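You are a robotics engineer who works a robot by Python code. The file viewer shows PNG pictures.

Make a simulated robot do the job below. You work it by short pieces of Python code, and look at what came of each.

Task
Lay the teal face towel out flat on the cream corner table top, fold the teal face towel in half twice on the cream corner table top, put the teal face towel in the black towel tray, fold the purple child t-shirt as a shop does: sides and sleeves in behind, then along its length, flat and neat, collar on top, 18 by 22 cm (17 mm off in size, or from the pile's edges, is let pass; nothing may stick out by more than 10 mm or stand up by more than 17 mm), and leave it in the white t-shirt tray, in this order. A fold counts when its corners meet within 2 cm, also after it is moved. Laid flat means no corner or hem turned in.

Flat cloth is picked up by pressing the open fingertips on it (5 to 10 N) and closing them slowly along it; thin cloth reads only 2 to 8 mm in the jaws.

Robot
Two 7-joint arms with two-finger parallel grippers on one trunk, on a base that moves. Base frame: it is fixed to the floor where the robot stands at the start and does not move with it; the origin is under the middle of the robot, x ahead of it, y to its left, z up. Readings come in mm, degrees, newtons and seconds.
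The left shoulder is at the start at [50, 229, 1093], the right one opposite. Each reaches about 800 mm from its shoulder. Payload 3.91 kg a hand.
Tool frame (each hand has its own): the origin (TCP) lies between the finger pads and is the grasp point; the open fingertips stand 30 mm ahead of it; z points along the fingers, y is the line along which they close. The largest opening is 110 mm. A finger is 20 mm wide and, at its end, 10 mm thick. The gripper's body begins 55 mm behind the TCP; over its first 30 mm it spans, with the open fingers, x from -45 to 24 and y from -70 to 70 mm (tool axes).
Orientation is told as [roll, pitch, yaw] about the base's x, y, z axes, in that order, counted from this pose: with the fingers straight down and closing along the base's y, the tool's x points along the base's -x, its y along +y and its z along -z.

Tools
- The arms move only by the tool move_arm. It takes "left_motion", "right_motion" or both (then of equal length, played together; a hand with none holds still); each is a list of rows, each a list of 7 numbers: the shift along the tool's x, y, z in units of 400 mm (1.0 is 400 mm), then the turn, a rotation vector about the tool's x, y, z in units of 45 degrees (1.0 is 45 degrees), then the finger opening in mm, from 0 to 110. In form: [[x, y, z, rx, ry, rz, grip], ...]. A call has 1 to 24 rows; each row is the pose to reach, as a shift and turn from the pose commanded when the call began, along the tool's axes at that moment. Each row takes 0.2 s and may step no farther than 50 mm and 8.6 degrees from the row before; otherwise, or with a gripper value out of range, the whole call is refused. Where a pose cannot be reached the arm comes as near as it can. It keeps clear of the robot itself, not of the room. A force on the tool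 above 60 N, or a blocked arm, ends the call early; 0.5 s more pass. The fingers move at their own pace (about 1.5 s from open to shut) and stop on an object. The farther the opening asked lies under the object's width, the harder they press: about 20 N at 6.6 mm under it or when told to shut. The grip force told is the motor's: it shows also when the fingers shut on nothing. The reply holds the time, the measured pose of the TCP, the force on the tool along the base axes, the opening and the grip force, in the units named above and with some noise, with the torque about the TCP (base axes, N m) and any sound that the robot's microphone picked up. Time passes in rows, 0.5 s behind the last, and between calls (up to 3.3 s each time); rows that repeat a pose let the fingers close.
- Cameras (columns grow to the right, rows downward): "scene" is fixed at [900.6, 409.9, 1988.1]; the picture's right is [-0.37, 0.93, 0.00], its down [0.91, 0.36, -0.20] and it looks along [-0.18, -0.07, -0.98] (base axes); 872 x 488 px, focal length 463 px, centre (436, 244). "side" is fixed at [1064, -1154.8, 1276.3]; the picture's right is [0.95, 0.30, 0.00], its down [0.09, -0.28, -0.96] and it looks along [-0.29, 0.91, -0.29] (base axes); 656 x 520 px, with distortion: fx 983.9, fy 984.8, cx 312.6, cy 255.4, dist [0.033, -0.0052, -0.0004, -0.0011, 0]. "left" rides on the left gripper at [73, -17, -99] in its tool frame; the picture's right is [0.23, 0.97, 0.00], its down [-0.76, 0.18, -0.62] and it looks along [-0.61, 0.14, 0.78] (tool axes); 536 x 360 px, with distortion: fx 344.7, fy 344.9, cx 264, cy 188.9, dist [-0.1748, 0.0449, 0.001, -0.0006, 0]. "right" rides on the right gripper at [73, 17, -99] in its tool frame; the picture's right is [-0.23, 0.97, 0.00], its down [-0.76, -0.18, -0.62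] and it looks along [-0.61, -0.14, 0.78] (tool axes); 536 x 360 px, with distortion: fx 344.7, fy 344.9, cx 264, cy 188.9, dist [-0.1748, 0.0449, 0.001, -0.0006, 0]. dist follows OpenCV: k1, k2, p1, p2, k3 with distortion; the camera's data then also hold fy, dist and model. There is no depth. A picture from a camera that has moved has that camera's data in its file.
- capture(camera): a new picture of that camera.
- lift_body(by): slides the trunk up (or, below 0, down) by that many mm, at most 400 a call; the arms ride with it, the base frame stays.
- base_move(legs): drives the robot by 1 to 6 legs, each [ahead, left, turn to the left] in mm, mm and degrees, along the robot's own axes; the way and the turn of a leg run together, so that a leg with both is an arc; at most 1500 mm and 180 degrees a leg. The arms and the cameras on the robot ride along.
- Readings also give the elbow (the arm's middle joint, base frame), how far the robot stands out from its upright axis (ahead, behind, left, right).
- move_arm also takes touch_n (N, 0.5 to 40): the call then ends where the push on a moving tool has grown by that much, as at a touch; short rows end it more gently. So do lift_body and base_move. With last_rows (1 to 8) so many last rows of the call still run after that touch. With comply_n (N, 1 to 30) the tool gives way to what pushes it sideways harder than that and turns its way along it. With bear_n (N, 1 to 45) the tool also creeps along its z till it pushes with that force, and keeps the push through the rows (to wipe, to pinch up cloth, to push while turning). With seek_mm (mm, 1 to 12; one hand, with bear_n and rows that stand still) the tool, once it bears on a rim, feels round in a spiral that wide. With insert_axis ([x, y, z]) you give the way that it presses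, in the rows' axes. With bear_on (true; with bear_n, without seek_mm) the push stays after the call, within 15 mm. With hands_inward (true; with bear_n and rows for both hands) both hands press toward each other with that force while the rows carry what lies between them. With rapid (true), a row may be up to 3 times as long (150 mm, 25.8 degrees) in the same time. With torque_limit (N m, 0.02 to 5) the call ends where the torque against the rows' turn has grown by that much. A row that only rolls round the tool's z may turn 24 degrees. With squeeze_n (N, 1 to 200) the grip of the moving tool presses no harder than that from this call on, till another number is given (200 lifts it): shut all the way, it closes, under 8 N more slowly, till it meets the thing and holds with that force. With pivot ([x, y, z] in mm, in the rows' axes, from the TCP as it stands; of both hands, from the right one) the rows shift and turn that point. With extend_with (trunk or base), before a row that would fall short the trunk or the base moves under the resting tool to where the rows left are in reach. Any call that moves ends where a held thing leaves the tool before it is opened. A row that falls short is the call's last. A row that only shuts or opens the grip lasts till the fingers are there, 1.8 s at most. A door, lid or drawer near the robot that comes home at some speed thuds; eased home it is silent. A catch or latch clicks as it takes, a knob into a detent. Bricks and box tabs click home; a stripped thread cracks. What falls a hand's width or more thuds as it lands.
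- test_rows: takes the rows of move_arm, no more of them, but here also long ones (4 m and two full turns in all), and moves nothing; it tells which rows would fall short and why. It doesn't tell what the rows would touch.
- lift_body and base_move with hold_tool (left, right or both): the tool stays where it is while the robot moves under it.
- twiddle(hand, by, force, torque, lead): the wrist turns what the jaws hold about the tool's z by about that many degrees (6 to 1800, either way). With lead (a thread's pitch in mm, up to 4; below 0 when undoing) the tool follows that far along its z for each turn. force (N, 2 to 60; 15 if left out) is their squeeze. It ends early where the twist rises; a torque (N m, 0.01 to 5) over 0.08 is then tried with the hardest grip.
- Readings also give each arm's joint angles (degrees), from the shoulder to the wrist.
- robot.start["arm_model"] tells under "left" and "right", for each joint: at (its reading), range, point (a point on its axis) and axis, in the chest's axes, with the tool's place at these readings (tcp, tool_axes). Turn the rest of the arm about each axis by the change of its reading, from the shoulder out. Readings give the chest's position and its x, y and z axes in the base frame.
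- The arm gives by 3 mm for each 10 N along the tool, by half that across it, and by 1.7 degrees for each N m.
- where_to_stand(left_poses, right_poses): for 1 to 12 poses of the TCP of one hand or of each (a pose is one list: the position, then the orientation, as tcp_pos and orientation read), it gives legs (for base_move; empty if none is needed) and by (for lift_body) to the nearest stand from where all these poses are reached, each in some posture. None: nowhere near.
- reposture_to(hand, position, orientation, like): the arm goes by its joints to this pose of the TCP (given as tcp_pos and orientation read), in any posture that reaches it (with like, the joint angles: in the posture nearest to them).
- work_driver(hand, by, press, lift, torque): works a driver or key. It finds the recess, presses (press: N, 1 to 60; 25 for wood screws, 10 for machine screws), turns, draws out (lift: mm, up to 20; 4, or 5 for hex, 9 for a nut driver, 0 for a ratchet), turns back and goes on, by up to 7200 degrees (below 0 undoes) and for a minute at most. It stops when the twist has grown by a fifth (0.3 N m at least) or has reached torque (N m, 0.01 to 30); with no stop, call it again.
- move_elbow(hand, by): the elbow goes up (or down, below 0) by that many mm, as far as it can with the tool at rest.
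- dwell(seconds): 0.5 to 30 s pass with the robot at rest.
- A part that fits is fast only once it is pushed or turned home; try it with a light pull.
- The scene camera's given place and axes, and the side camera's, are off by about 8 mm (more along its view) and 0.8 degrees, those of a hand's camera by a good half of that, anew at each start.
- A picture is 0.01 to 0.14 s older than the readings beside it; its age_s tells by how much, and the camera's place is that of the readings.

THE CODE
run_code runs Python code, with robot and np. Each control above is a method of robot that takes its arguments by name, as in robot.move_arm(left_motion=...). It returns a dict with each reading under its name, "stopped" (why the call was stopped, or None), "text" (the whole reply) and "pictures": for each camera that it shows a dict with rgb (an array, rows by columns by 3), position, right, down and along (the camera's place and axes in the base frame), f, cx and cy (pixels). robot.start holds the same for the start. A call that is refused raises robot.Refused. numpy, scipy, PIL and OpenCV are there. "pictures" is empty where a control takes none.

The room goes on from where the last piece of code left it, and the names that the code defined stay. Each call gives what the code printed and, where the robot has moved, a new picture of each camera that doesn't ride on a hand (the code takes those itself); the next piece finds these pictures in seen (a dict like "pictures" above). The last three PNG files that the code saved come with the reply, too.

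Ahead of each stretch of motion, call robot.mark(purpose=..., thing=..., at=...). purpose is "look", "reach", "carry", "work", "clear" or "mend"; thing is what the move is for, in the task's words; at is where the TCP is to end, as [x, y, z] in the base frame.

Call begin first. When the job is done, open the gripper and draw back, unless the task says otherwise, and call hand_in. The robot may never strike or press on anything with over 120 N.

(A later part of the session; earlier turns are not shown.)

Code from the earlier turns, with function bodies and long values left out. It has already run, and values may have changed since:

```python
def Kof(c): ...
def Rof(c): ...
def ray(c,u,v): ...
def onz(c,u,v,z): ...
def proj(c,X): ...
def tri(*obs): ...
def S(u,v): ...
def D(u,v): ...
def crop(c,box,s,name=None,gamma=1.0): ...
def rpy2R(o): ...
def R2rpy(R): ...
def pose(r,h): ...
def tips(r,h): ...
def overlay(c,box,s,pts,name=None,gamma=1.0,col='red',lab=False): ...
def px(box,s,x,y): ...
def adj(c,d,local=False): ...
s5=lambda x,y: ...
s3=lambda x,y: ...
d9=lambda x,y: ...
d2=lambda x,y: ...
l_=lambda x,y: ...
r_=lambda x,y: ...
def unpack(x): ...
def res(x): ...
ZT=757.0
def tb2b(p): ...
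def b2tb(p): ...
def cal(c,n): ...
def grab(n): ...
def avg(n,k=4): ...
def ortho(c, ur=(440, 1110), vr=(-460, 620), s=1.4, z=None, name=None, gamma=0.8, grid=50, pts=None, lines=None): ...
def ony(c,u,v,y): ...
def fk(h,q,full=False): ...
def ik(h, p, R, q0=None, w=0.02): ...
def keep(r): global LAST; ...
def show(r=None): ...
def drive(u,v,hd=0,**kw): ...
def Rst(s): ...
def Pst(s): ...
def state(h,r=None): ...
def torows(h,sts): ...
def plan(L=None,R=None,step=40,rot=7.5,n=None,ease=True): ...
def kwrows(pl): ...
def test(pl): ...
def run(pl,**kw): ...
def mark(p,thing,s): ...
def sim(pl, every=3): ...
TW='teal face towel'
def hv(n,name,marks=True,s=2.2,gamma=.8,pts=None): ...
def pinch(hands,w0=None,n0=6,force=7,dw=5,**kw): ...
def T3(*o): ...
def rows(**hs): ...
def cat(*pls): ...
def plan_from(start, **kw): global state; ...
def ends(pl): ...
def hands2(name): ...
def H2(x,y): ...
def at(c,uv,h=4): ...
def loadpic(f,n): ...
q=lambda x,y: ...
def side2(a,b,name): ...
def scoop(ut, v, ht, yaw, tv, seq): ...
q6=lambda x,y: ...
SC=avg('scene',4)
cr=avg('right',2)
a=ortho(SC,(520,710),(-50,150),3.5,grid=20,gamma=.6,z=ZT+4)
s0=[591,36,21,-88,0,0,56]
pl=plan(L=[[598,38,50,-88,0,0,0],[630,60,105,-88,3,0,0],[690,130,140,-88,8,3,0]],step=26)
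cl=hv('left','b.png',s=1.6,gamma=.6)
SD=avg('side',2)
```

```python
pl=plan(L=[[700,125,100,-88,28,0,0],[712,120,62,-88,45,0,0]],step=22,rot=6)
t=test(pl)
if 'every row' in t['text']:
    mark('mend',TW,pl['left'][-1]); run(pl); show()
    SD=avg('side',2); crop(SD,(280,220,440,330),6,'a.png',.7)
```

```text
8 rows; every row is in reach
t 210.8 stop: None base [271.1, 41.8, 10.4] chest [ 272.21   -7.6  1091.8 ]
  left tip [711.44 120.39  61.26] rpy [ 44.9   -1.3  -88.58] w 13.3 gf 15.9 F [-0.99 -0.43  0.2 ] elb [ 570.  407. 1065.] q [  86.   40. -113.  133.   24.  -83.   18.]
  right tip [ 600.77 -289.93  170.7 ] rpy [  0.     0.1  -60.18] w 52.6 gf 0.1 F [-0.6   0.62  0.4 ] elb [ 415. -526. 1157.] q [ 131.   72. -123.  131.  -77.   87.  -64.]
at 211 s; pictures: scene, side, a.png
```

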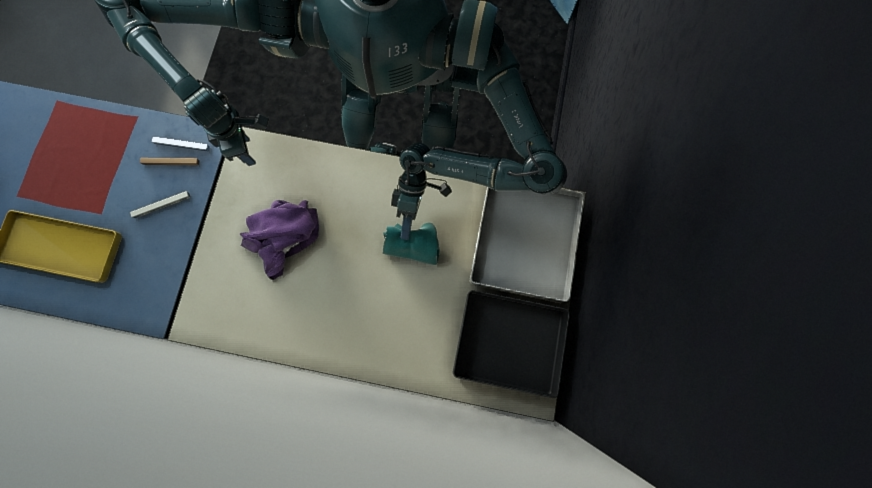

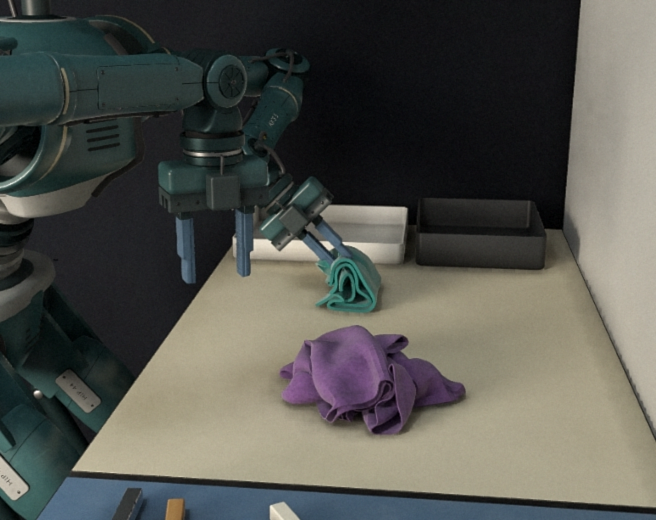

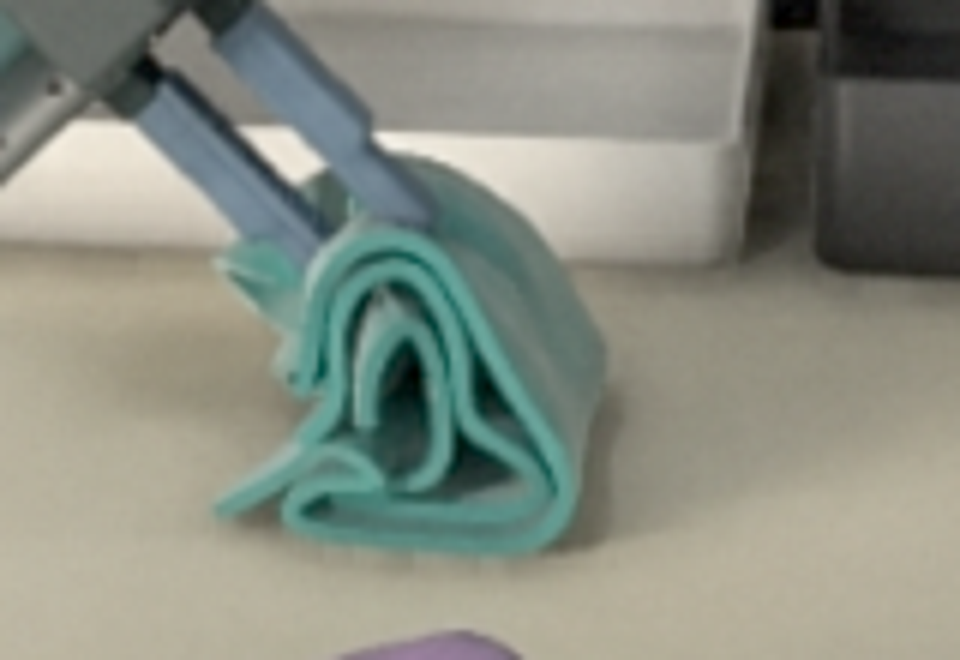

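```python
print(at(SD,px((280,220),6,218,512),3),at(SD,px((280,220),6,570,520),8))
pl=plan(L=[[700,120,52,-88,28,0,0],[690,120,36,-88,12,0,0]],step=10,rot=6)
t=test(pl)
if 'every row' in t['text']:
    run(pl); show()
    SD=avg('side',2); a=crop(SD,(290,240,400,320),7,None,.7); cl=grab('left'); side2(a,crop(cl,(60,0,476,280),1.8,None,.6),'a.png')
```

```text
[668.5   87.43] [758.86  78.03]
7 rows; every row is in reach
t 212.9 stop: None base [271.1, 41.8, 10.4] chest [ 272.11   -7.58 1091.8 ]
  left tip [690.04 118.72  36.98] rpy [ 12.2   -0.8  -87.88] w 12.9 gf 14.8 F [-0.63 -0.09  0.9 ] elb [ 573.  403. 1080.] q [  88.   39. -105.  118.   69.  -75.   -5.]
  right tip [ 600.77 -289.93  170.7 ] rpy [  0.     0.1  -60.18] w 52.6 gf 0.1 F [-0.6   0.62  0.2 ] elb [ 415. -526. 1157.] q [ 131.   72. -123.  131.  -77.   87.  -64.]
at 213 s; pictures: scene, side, a.png
```

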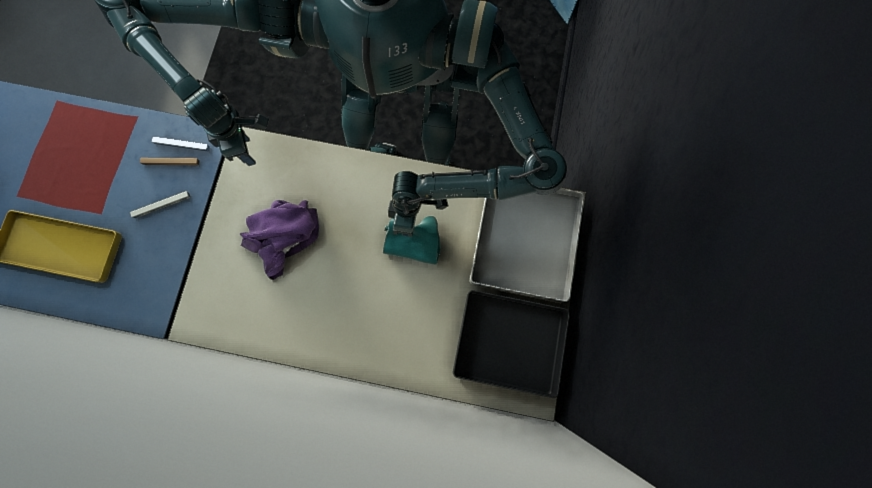

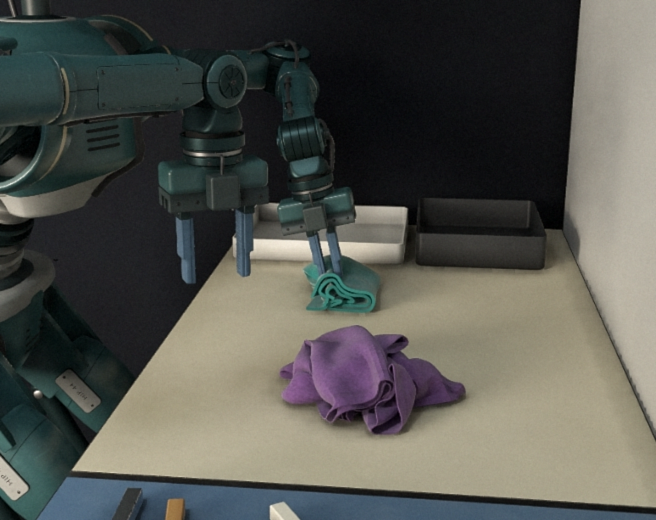

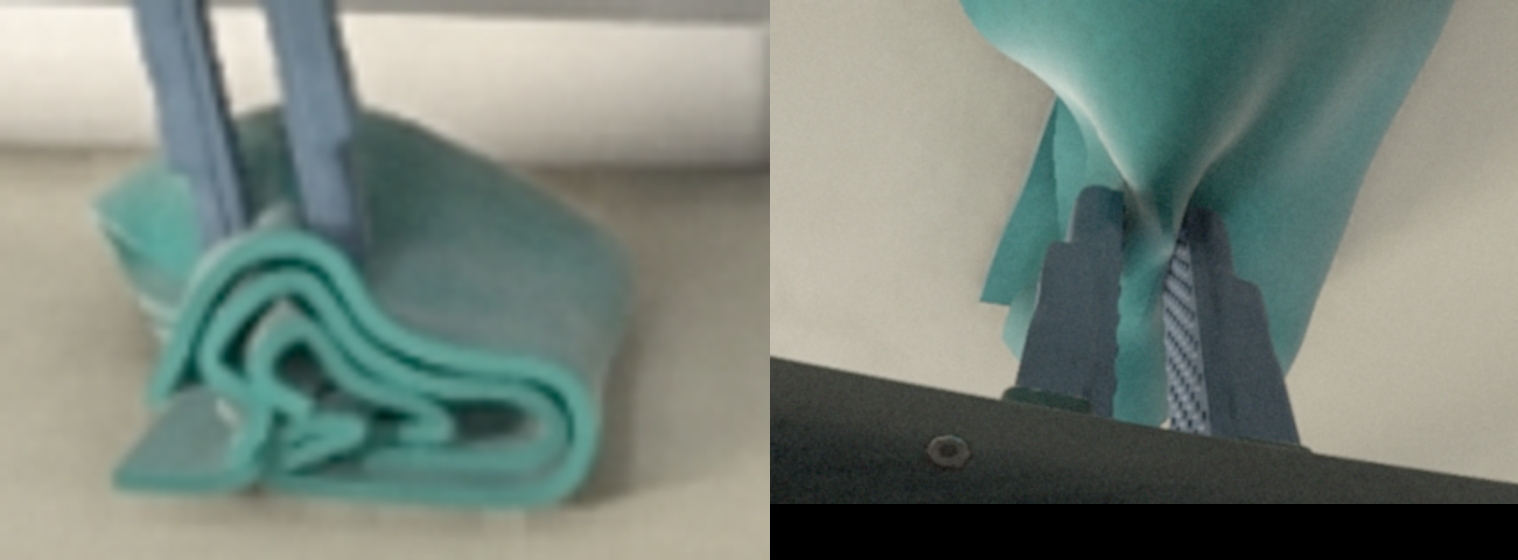

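```python
op=rows(left=[[686,119,41,-88,6,0,24],[680,119,44,-88,0,0,42],[674,119,46,-88,-3,0,60],[672,119,60,-88,-3,0,66],[670,119,85,-85,0,0,66]],right=[state('right')]*5)
up=plan_from(ends(op),L=[[668,150,115,-45,0,0,50],[660,190,120,-5,0,0,34]],R=[[605,-170,160,-35,0,2,45],[625,20,95,0,0,6,32]])
pl=cat(op,up); t=test(pl)
if 'every row' in t['text']:
    mark('mend',TW,pl['right'][-1]); run(pl); show()
    cl,cr=hands2('b.png'); SD=avg('side',2); crop(SD,(270,240,400,330),7,'a.png',.7)
```

```text
17 rows; every row is in reach
t 216.9 stop: None base [271.1, 41.8, 10.4] chest [ 272.2   -7.7 1093. ]
  left tip [660.61 191.18 119.7 ] rpy [ 0.2   0.   -5.08] w 33.5 gf 0.0 F [-0.4  -0.54  0.  ] elb [ 523.  457. 1121.] q [  99.   53. -100.  120.   93.  -85.   61.]
  right tip [623.95  20.13  93.35] rpy [5.8  0.2  0.32] w 33.1 gf 0.0 F [-0.32  0.46  0.2 ] elb [ 619. -283. 1175.] q [ 107.   12. -111.  110.  -80.   63.  -88.]
at 217 s; pictures: scene, side, b.png, a.png
```

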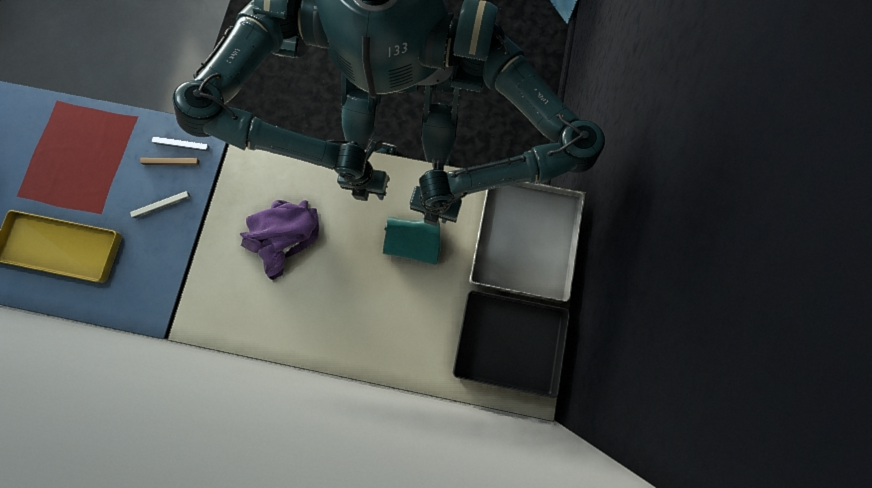

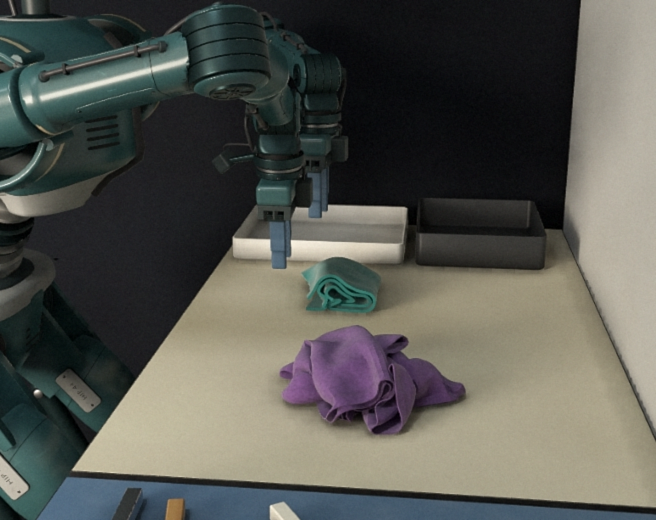

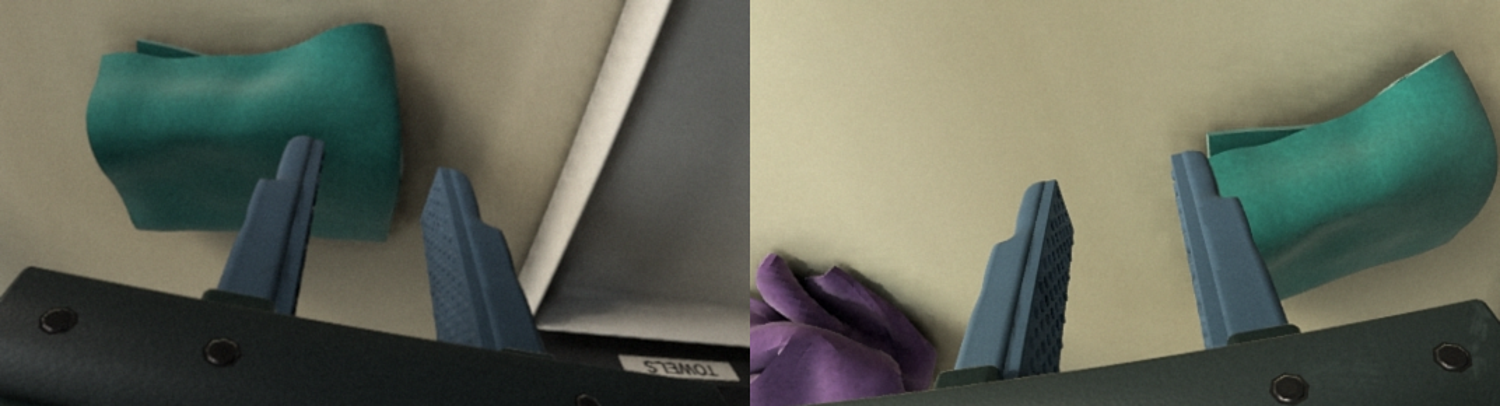

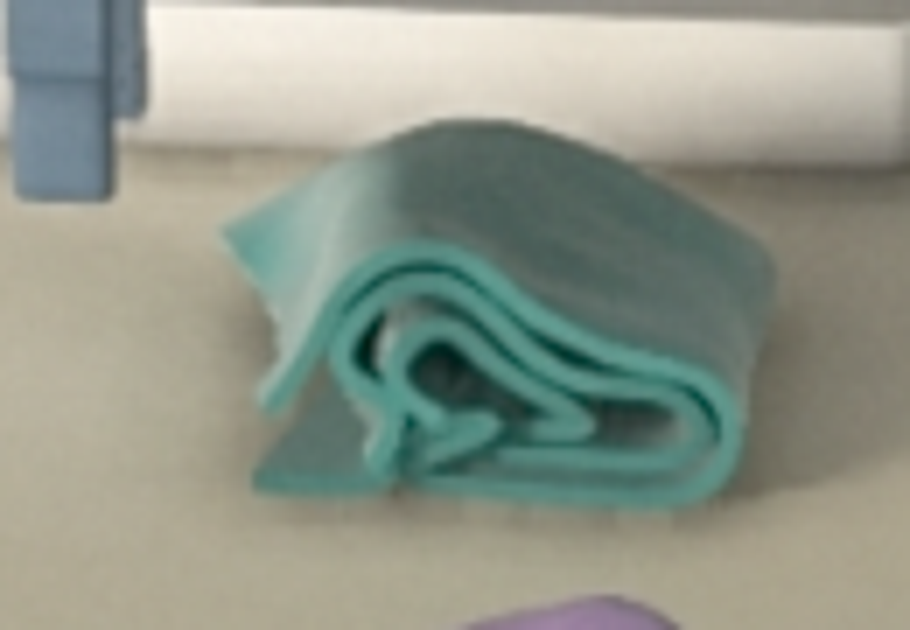

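```python
q7=lambda x,y:px((270,240),7,x,y)
print('L4',T3((cl,*H2(137,41)),(SD,*q7(253,478))),at(cr,H2(1208,134),4),at(cr,H2(1305,128),4),at(cl,H2(137,41),4),at(cl,H2(200,55),4))
print('L1',T3((cl,*H2(102,56)),(SD,*q7(262,403))))
print('L1 mid',T3((cl,*H2(200,56)),(cr,*H2(1300,130))))
print('tube',T3((cl,*H2(384,27)),(cr,*H2(1452,52))),T3((cl,*H2(384,27)),(SD,*q7(222,232))))
SC=avg('scene',3); side2(ortho(SC,(620,790),(40,230),4,grid=10,gamma=.6,z=ZT+20),crop(cr,(300,20,536,200),3.2,None,.6),'a.png')
```

```text
L4 (array([656.09,  69.57,   4.36]), [1.0, 1.0]) [652.42  67.32] [661.07 117.13] [657.15  69.52] [661.73 102.39]
L1 (array([659.05,  60.33,  24.84]), [0.6, 0.6])
L1 mid (array([655.86, 107.84,  19.31]), [1.8, 1.8])
tube (array([634.75, 192.29,  11.75]), [1.1, 1.1]) (array([633.  , 191.35,  20.13]), [1.2, 1.2])
at 217 s; pictures: a.png
```

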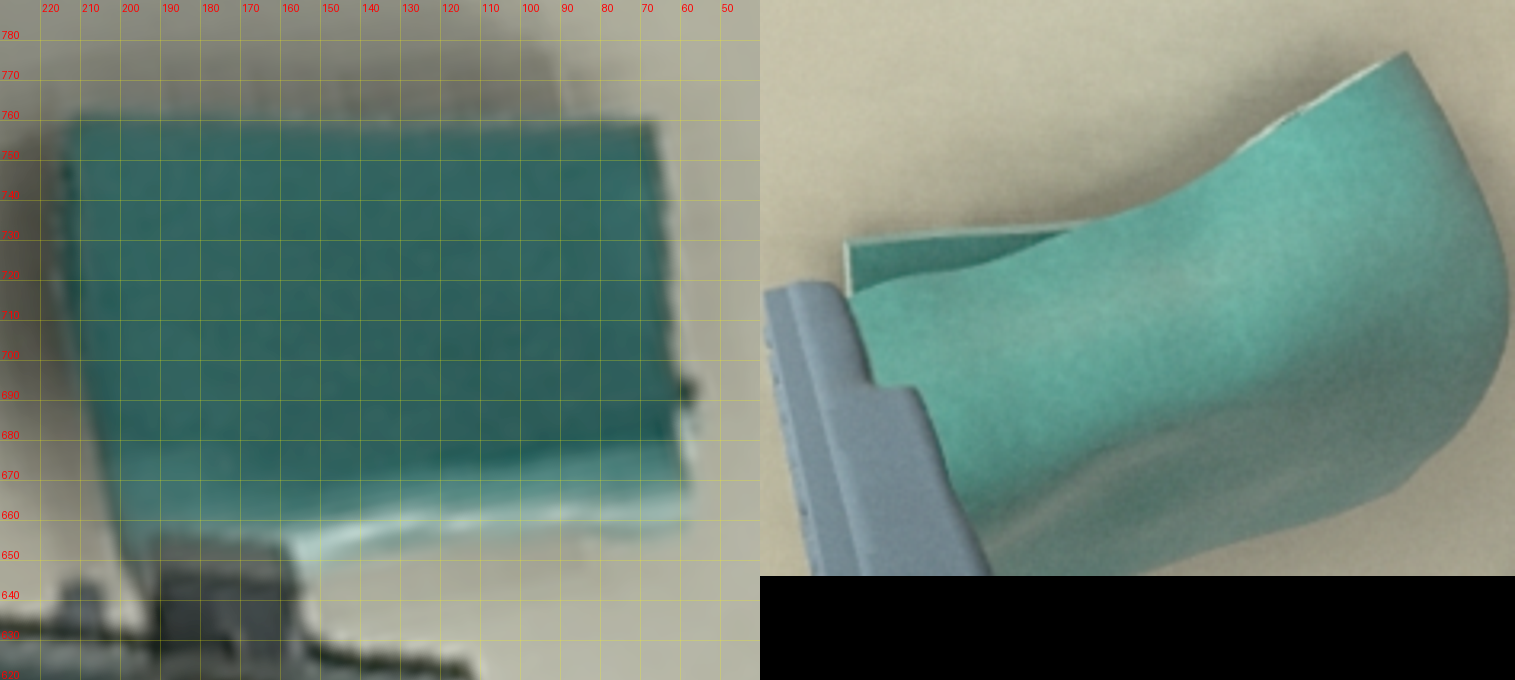

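```python
pl=plan(L=[[660,130,100,-2,0,0,38],[661,74,62,0,0,0,38],[662,72,13,0,0,0,38]],R=[[615,-50,110,0,0,6,32],[612,-100,120,0,0,6,32],[612,-105,120,0,0,6,32]],step=26)
t=test(pl)
if 'every row' in t['text']:
    mark('mend',TW,pl['left'][-1]); run(pl)
    c1=grab('left')
    run(rows(left=[[662,72,13,0,0,0,g] for g in(30,22,14,0,0,0)])); show()
    cl=grab('left'); side2(crop(c1,(100,20,440,260),2.2,None,.6),crop(cl,(100,20,440,260),2.2,None,.6),'b.png')
```

```text
9 rows; every row is in reach
t 225.8 stop: None base [271.1, 41.8, 10.4] chest [ 272.2   -7.7 1088.6]
  left tip [662.13  72.59  13.7 ] rpy [-0.    0.1   0.02] w 3.1 gf 3.0 F [-0.8  -0.47  0.1 ] elb [ 601.  356. 1070.] q [  87.   29. -105.  110.   82.  -75.   82.]
  right tip [ 611.7  -105.11  120.37] rpy [ 6.1   0.   -0.08] w 33.1 gf 0.0 F [-0.04  0.92  0.2 ] elb [ 561. -411. 1186.] q [ 114.   38. -114.  127.  -79.   66.  -96.]
at 226 s; pictures: scene, side, b.png
```

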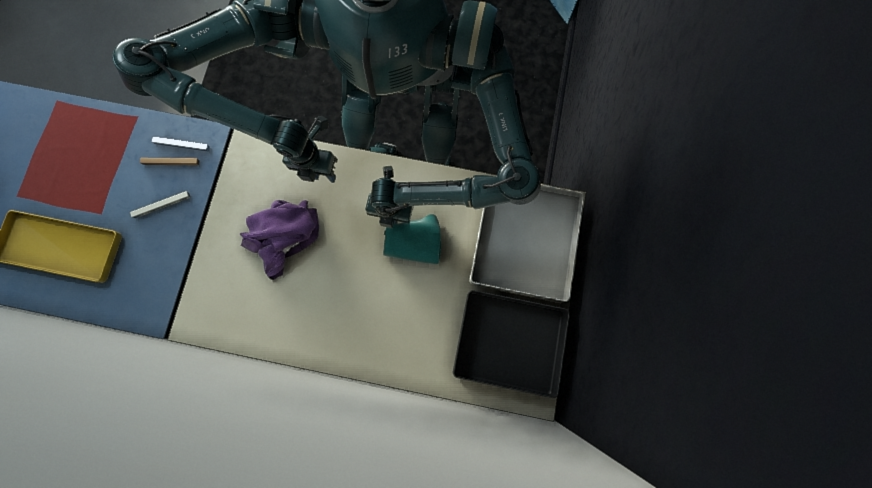

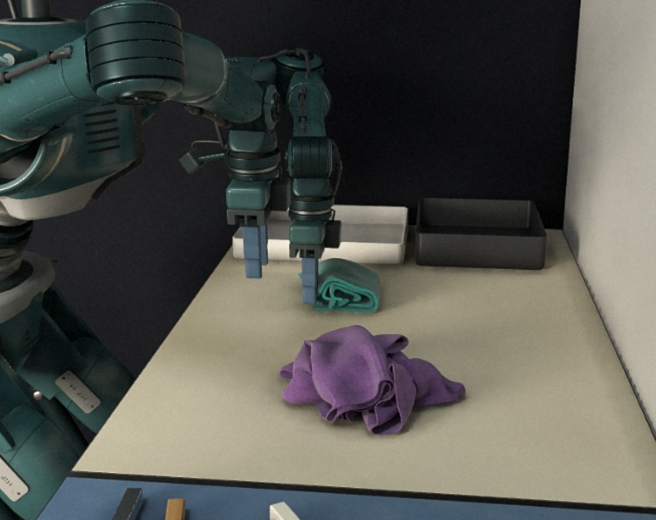

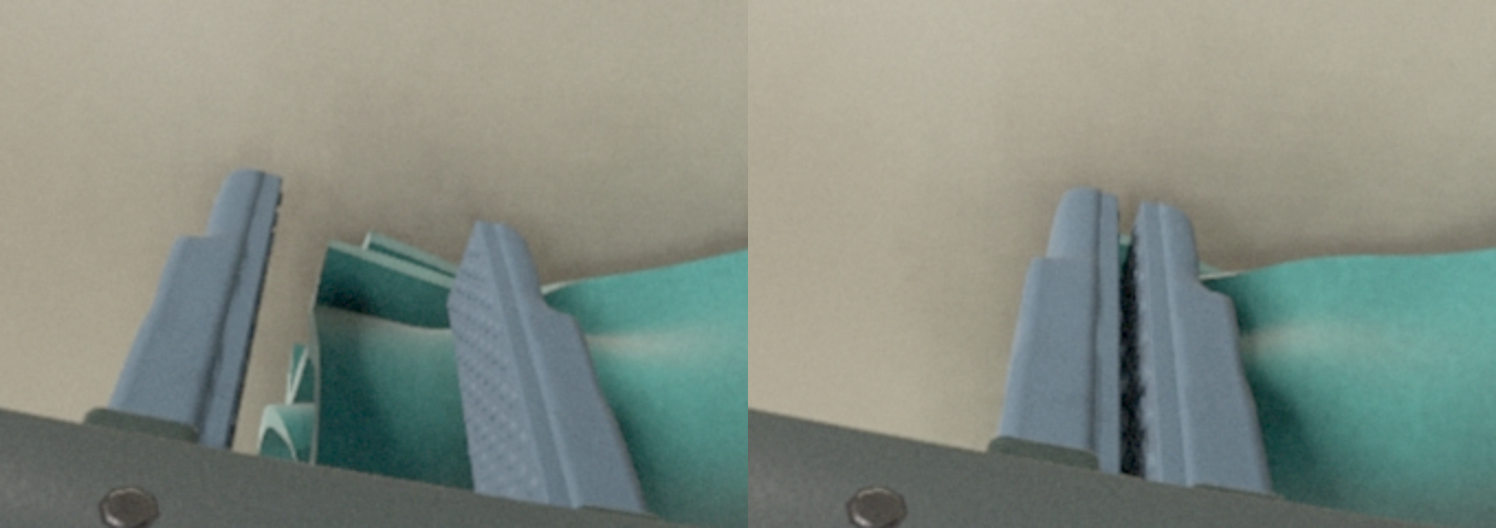

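```python
print(at(c1,px((100,20),2.2,328,248),7),at(c1,px((100,20),2.2,368,234),4))
run(rows(left=[[661,70,16,0,0,0,12],[659,64,24,0,0,0,18],[657,58,32,0,0,0,18]])); show()
cl=avg('left',2); SD=avg('side',2); side2(crop(cl,(100,20,440,260),2.2,None,.6),crop(SD,(280,250,390,325),7,None,.7),'b.png')
```

```text
[667.05  63.85] [663.63  71.39]
t 227.2 stop: None base [271.1, 41.8, 10.4] chest [ 272.54   -7.46 1091.6 ]
  left tip [657.33  57.3   32.7 ] rpy [-0.    0.1   0.02] w 17.9 gf 0.1 F [-0.76 -0.27  0.1 ] elb [ 606.  345. 1082.] q [  89.   27. -104.  110.   84.  -76.   84.]
  right tip [ 611.83 -104.99  120.86] rpy [ 6.    0.   -0.08] w 33.1 gf 0.0 F [0.6 0.5 0. ] elb [ 562. -411. 1187.] q [ 114.   38. -114.  127.  -80.   66.  -96.]
at 227 s; pictures: scene, side, b.png
```

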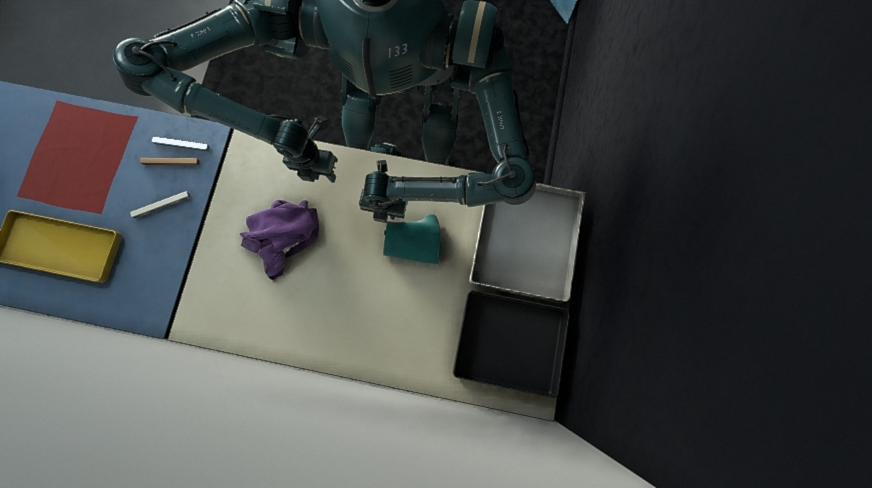

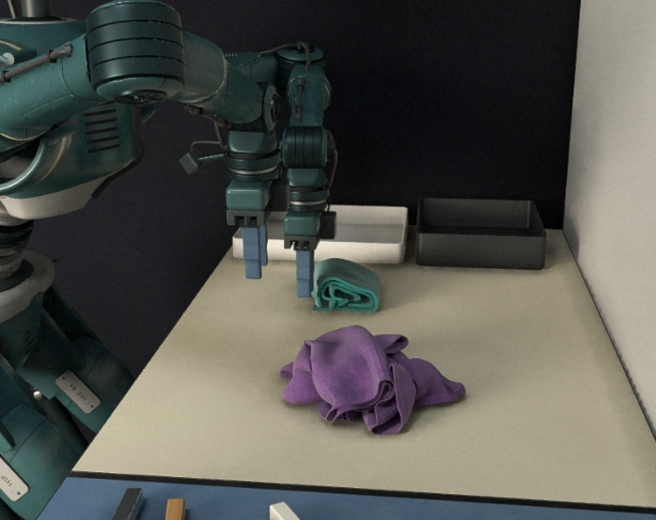

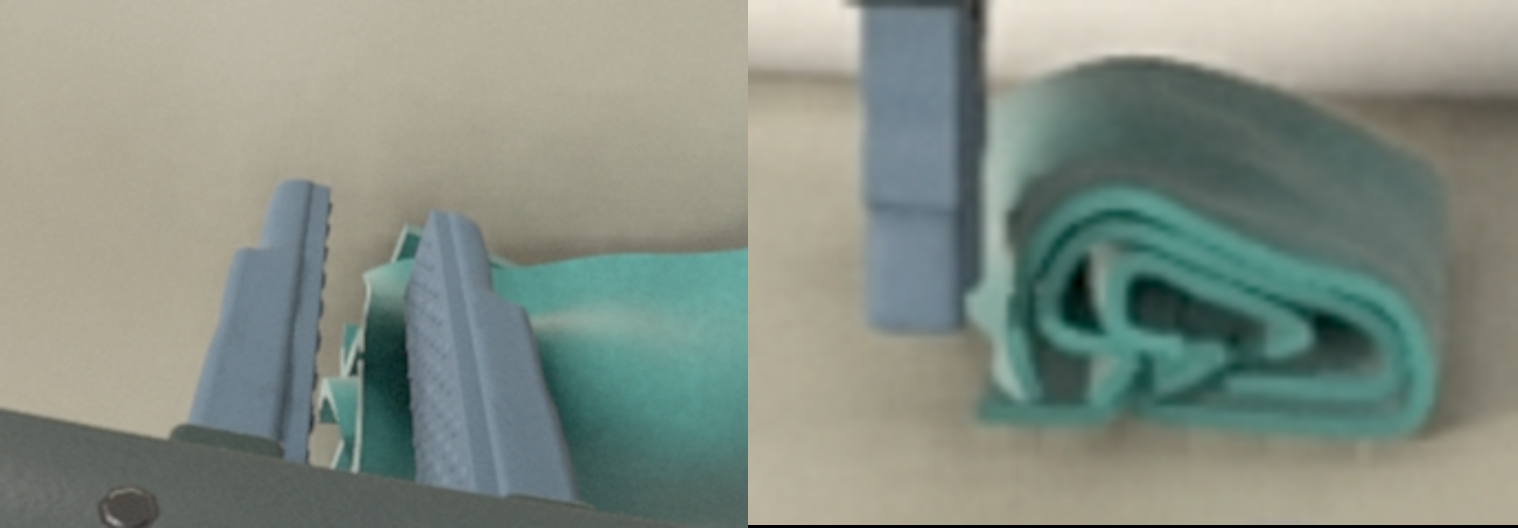

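```python
s0=[690,88,35,-90,0,0,50]
pl=cat(plan(L=[[660,62,68,-20,0,0,35],[686,84,78,-85,0,0,50],s0],step=26),rows(left=[s0[:6]+[g] for g in(40,30,20,10,0,0,0)]))
t=test(pl)
if 'every row' in t['text']:
    mark('mend',TW,s0); run(pl); show()
    pl=plan(L=[[675,88,62,-90,-5,0,0],[612,88,62,-90,-20,0,0]],step=22); run(pl); show()
    SD=avg('side',2); crop(SD,(240,240,390,325),7,'b.png',.7)
```

```text
22 rows; every row is in reach
t 233.1 stop: None base [271.1, 41.8, 10.4] chest [ 272.13   -7.48 1092.3 ]
  left tip [689.71  88.69  35.  ] rpy [  0.    -0.1  -89.88] w 12.5 gf 18.7 F [-0.19 -0.47  1.1 ] elb [ 597.  366. 1083.] q [  89.   31. -104.  106.   85.  -76.  -14.]
  right tip [ 611.6  -105.09  120.37] rpy [ 6.1   0.   -0.08] w 33.1 gf 0.1 F [-0.17  0.74  0.5 ] elb [ 561. -410. 1190.] q [ 114.   37. -115.  127.  -79.   65.  -96.]
t 234.5 stop: None base [271.1, 41.8, 10.4] chest [ 272.23   -7.5  1092.3 ]
  left tip [611.72  87.59  61.77] rpy [-19.8    0.2  -90.38] w 12.5 gf 17.9 F [-0.11 -0.59 -0.6 ] elb [ 596.  368. 1082.] q [  88.   32. -101.  107.  105.  -85.  -17.]
  right tip [ 611.7  -105.11  120.47] rpy [ 6.1   0.   -0.08] w 33.1 gf 0.0 F [0.03 0.71 0.3 ] elb [ 561. -410. 1190.] q [ 114.   37. -115.  127.  -79.   65.  -96.]
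at 235 s; pictures: scene, side, b.png
```

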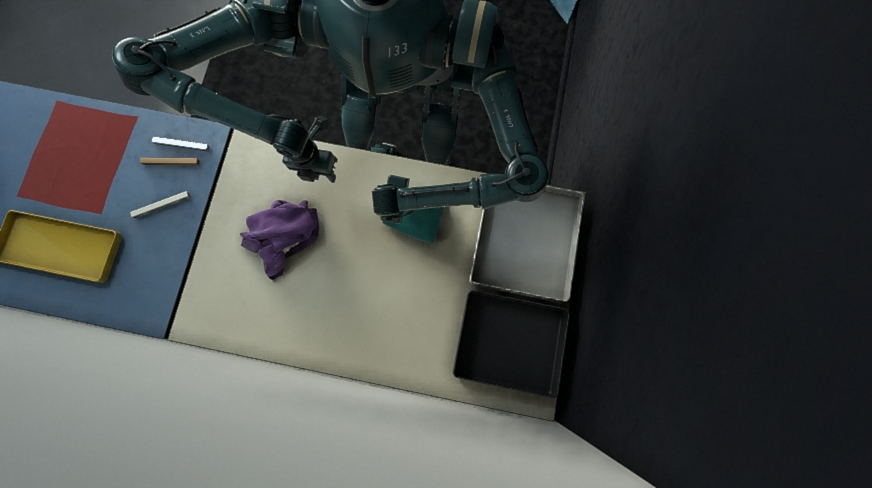

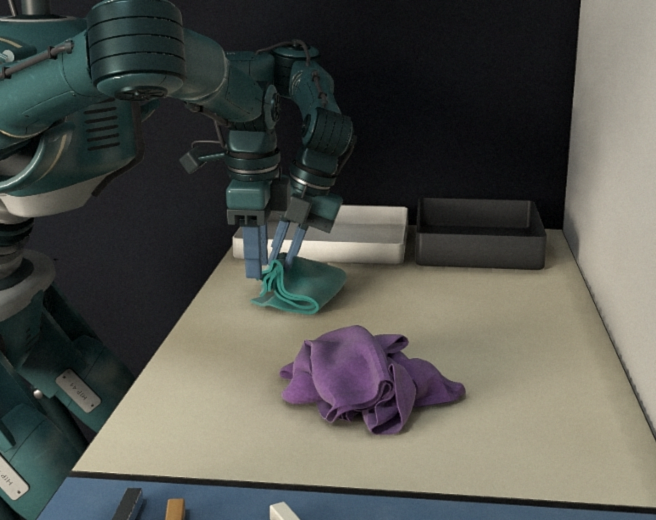

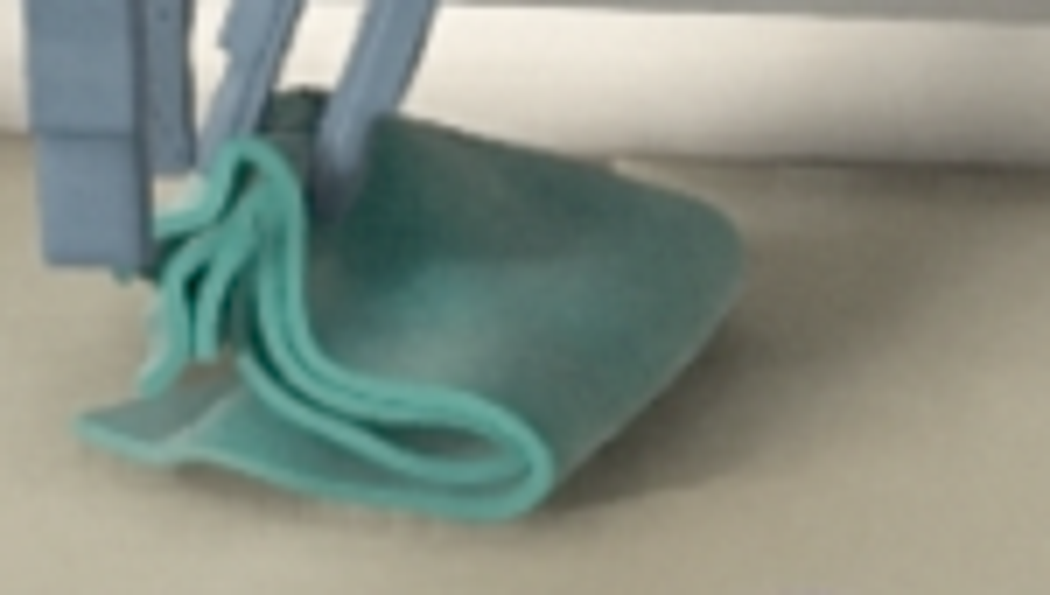

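```python
cl=avg('left',2); cr=avg('right',2); SC=avg('scene',2)
side2(crop(cl,(0,0,536,290),1.6,None,.6),crop(cr,(300,0,536,220),2.6,None,.6),'b.png')
ortho(SC,(520,760),(20,230),3,grid=20,gamma=.6,z=ZT+45,name='a.png')
```

```text
at 235 s; pictures: b.png, a.png
```

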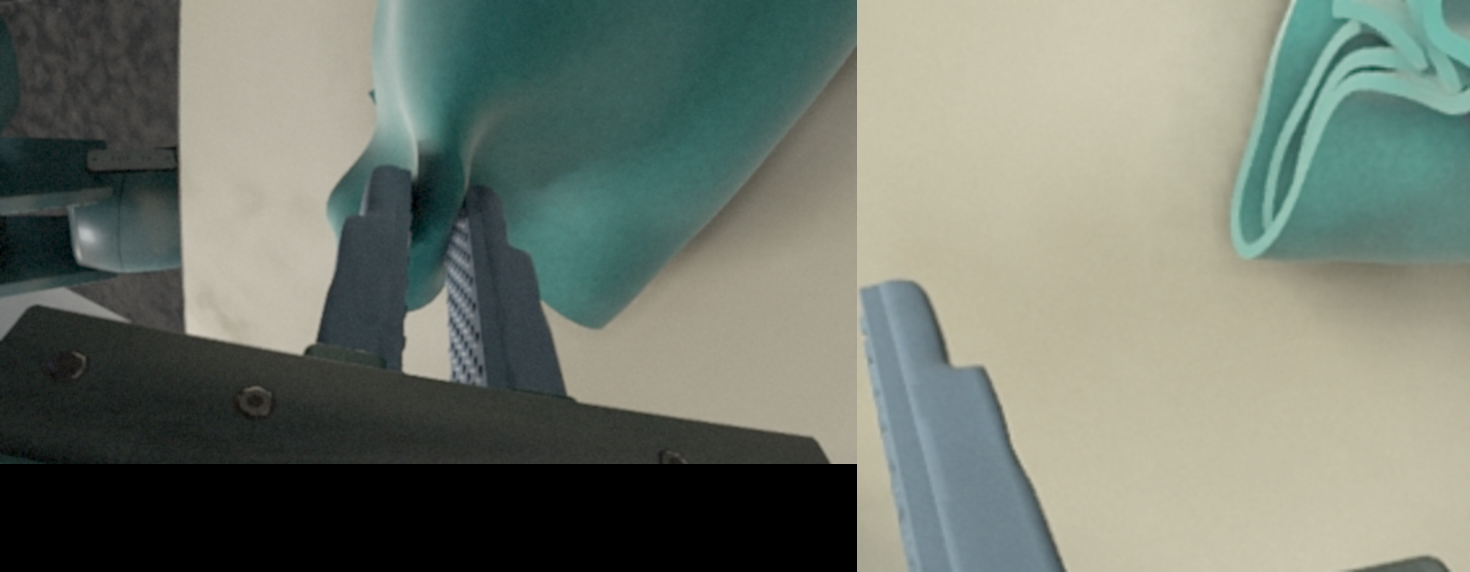

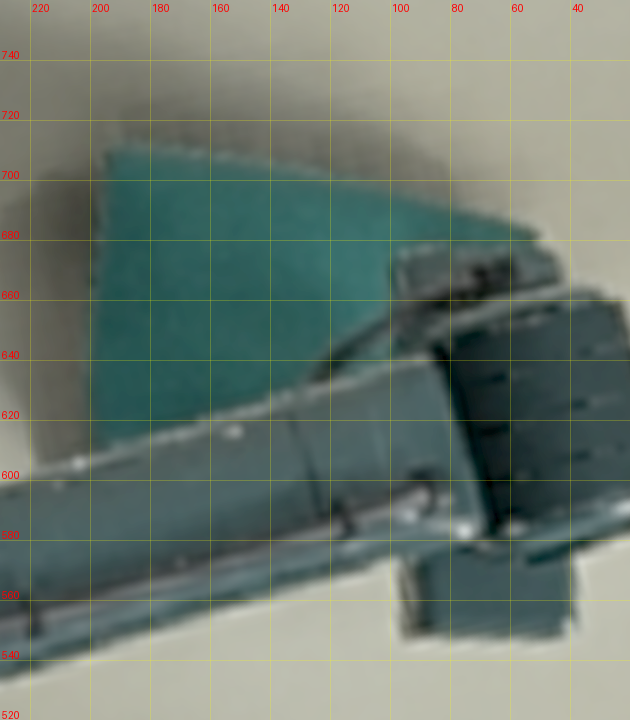

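```python
pl=plan(R=[[590,-50,100,-5,0,32,30],[572,15,72,-10,0,55,30]],step=30)
sim(pl,4); t=test(pl)
if 'every row' in t['text']:
    mark('mend',TW,pl['right'][-1]); run(pl); show()
    cr=avg('right',2); SD=avg('side',2); side2(crop(cr,(60,0,476,280),1.9,None,.6),crop(SD,(220,230,330,320),6,None,.7),'b.png')
```

```text
right 0 [609. -99. 118.  -1.   0.  10.  32.] q [ 113.   39. -115.  128.  -80.   62.  -96.] err 0 0 elb [ 558. -418. 1183.]
right 4 [586. -36.  94.  -6.   0.  38.  30.] q [  99.   48. -115.  133.  -94.   35.  -91.] err 0 0 elb [ 544. -453. 1118.]
right 7 [572.  15.  72. -10.   0.  55.  30.] q [  82.   47. -113.  130. -109.   18.  -85.] err 0 0 elb [ 546. -449. 1053.]
8 rows; every row is in reach
t 236.6 stop: None base [271.1, 41.8, 10.4] chest [ 272.03   -7.47 1093.5 ]
  left tip [612.07  87.57  61.56] rpy [-19.7    0.3  -90.28] w 12.5 gf 18.5 F [-0.17 -0.38 -0.5 ] elb [ 596.  368. 1082.] q [  88.   32. -101.  107.  104.  -85.  -17.]
  right tip [571.24  15.43  71.72] rpy [54.4   8.3  -5.88] w 30.0 gf 0.0 F [1.65 0.11 1.  ] elb [ 547. -448. 1054.] q [  82.   46. -113.  130. -110.   18.  -84.]
at 237 s; pictures: scene, side, b.png
```

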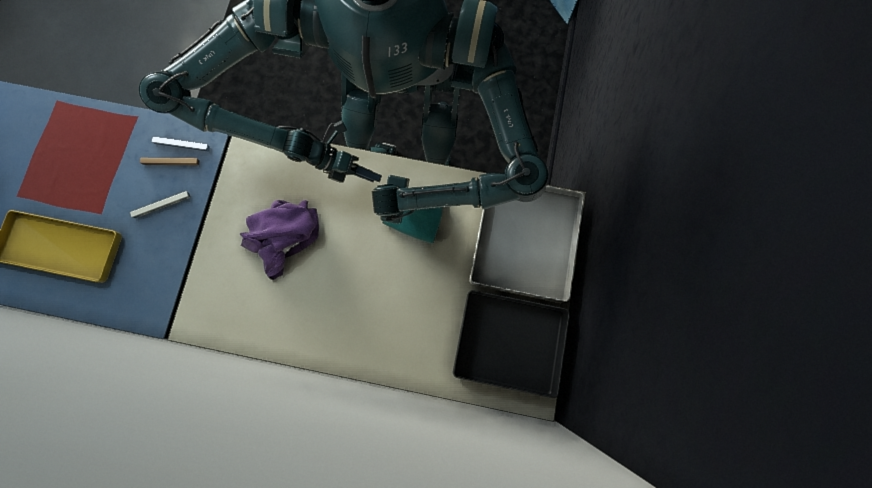

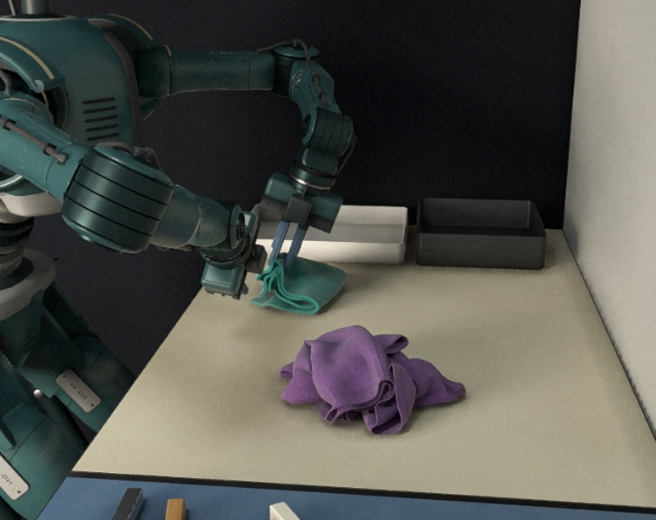

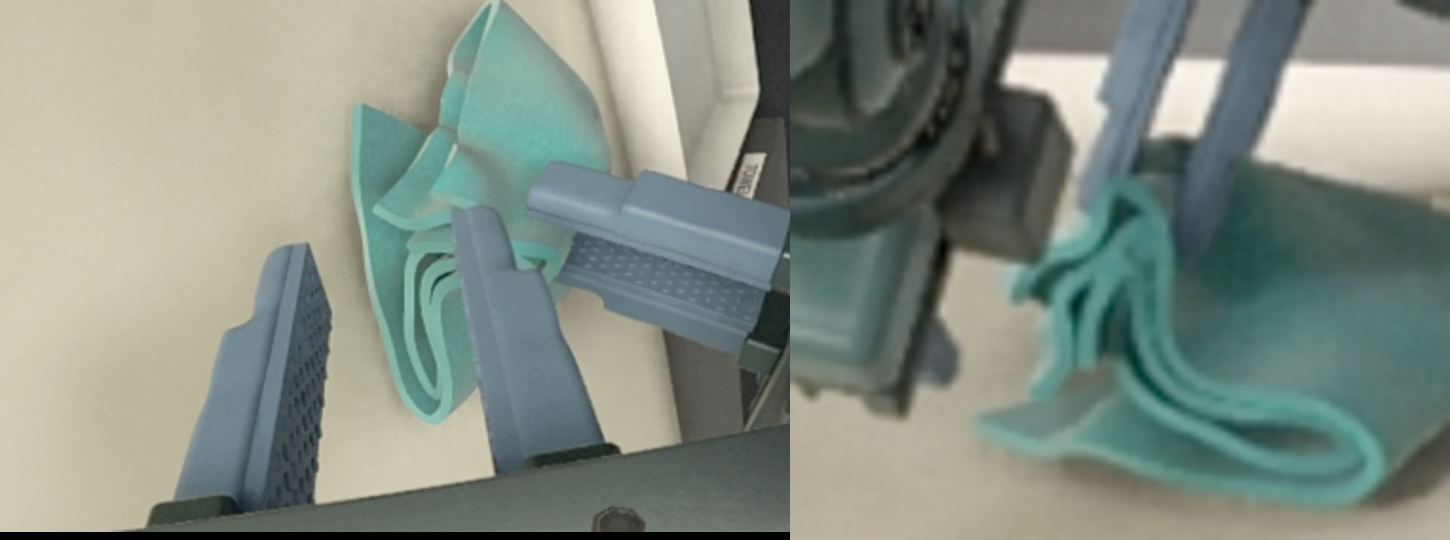

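```python
pl=plan(L=[[612,88,72,-90,-48,0,0]],step=20,rot=7)
t=test(pl)
if 'every row' in t['text']:
    run(pl); show()
    cr=avg('right',2); SD=avg('side',2); side2(crop(cr,(160,0,456,220),2.6,None,.6),crop(SD,(225,230,335,320),6.4,None,.7),'b.png')
```

```text
6 rows; every row is in reach
t 238.2 stop: None base [271.1, 41.8, 10.4] chest [ 272.13   -7.48 1092.1 ]
  left tip [612.3   87.81  72.1 ] rpy [-48.2   -0.2  -90.08] w 12.1 gf 17.7 F [-0.17 -0.38 -1.1 ] elb [ 610.  328. 1048.] q [  82.   24. -100.   82.  126. -102.  -31.]
  right tip [571.47  15.05  71.88] rpy [54.3   8.3  -5.88] w 30.0 gf 0.1 F [1.6  0.42 1.2 ] elb [ 547. -448. 1054.] q [  82.   46. -113.  130. -110.   18.  -84.]
at 238 s; pictures: scene, side, b.png
```

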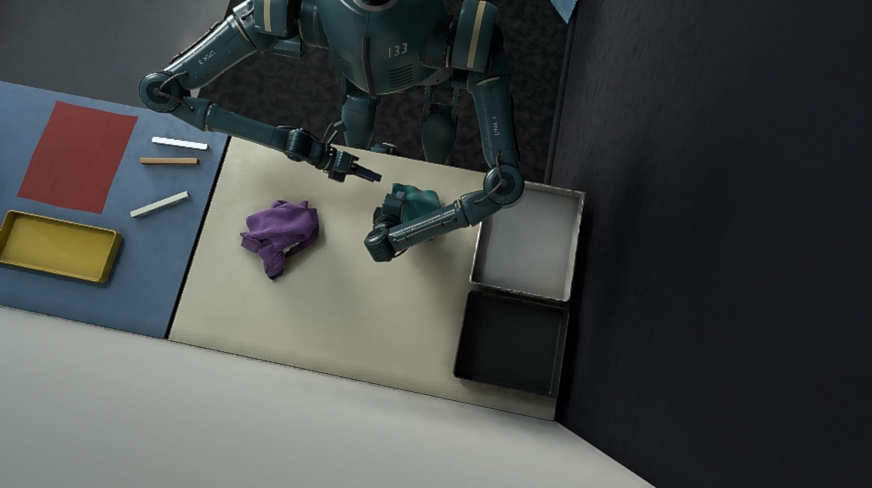

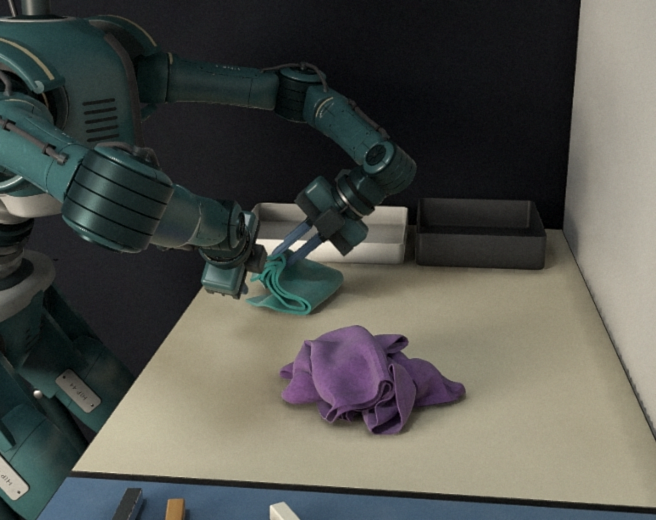

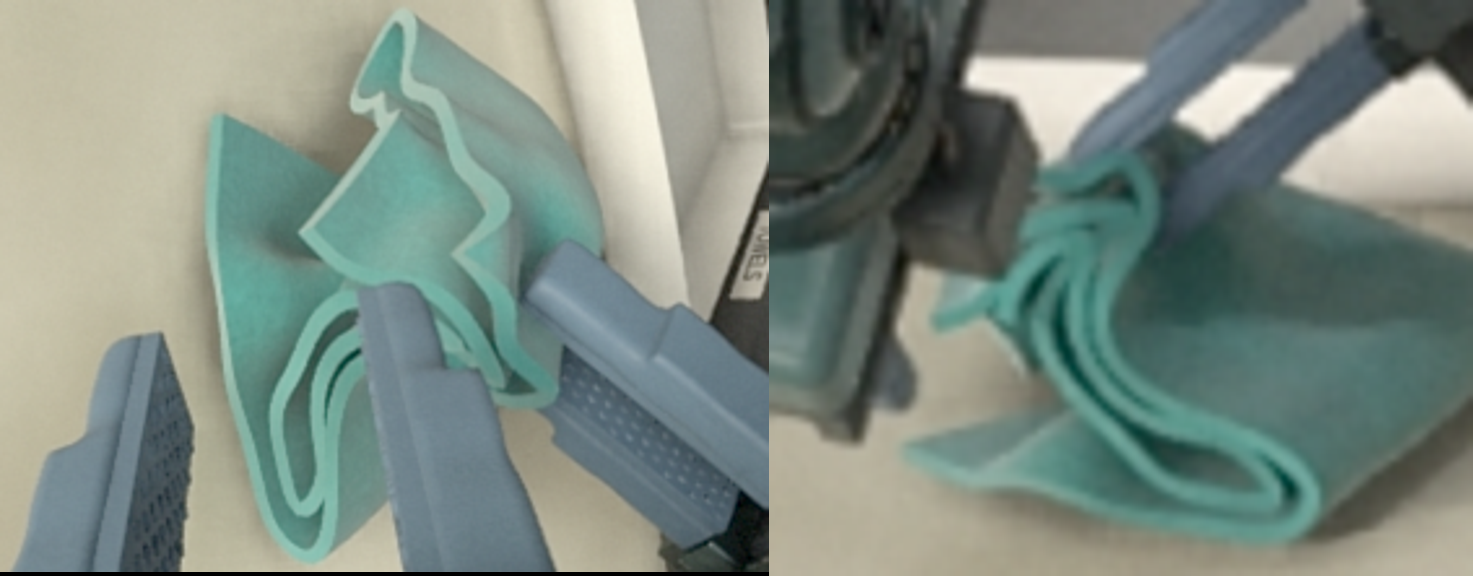

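```python
qr=lambda x,y:px((160,0),2.6,x,y); qs=lambda x,y:px((225,230),6.4,x-769,y)
for n,a,b in[('L2 tip',(302,232),(935,324)),('L1 bend',(505,345),(1068,187)),('L1 apex',(552,393),(1135,157)),('L4',(217,116),(903,450)),('spine',(318,560),(1318,505))]:
    print(n,T3((cr,*qr(*a)),(SD,*qs(*b))))
def onv(c,uv,v):
    o_,r=ray(c,*uv); o_=b2tb(o_); r=b2tb(r); return o_+r*(v-o_[1])/r[1]-[0,0,ZT]
for v in(58,62,66,70): print(v,onv(cr,qr(455,253),v),onv(cr,qr(497,300),v))
cl=avg('left',2); SC=avg('scene',2); side2(crop(cl,(100,0,436,290),2,None,.6),ortho(SC,(540,680),(20,160),4,grid=10,gamma=.6,z=ZT+68),'a.png')
```

```text
L2 tip (array([572.72,  59.75,  47.91]), [0.5, 0.5])
L1 bend (array([604.61,  64.18,  82.12]), [0.4, 0.4])
L1 apex (array([619.73,  67.73,  88.26]), [0.2, 0.2])
L4 (array([556.71,  97.66,   2.64]), [0.5, 0.5])
spine (array([666.16,  46.89,  13.54]), [1.9, 1.9])
58 [578.96  58.    82.1 ] [589.57  58.    87.67]
62 [581.26  62.    79.47] [592.21  62.    85.21]
66 [583.57  66.    76.84] [594.84  66.    82.76]
70 [585.88  70.    74.21] [597.47  70.    80.3 ]
at 238 s; pictures: a.png
```

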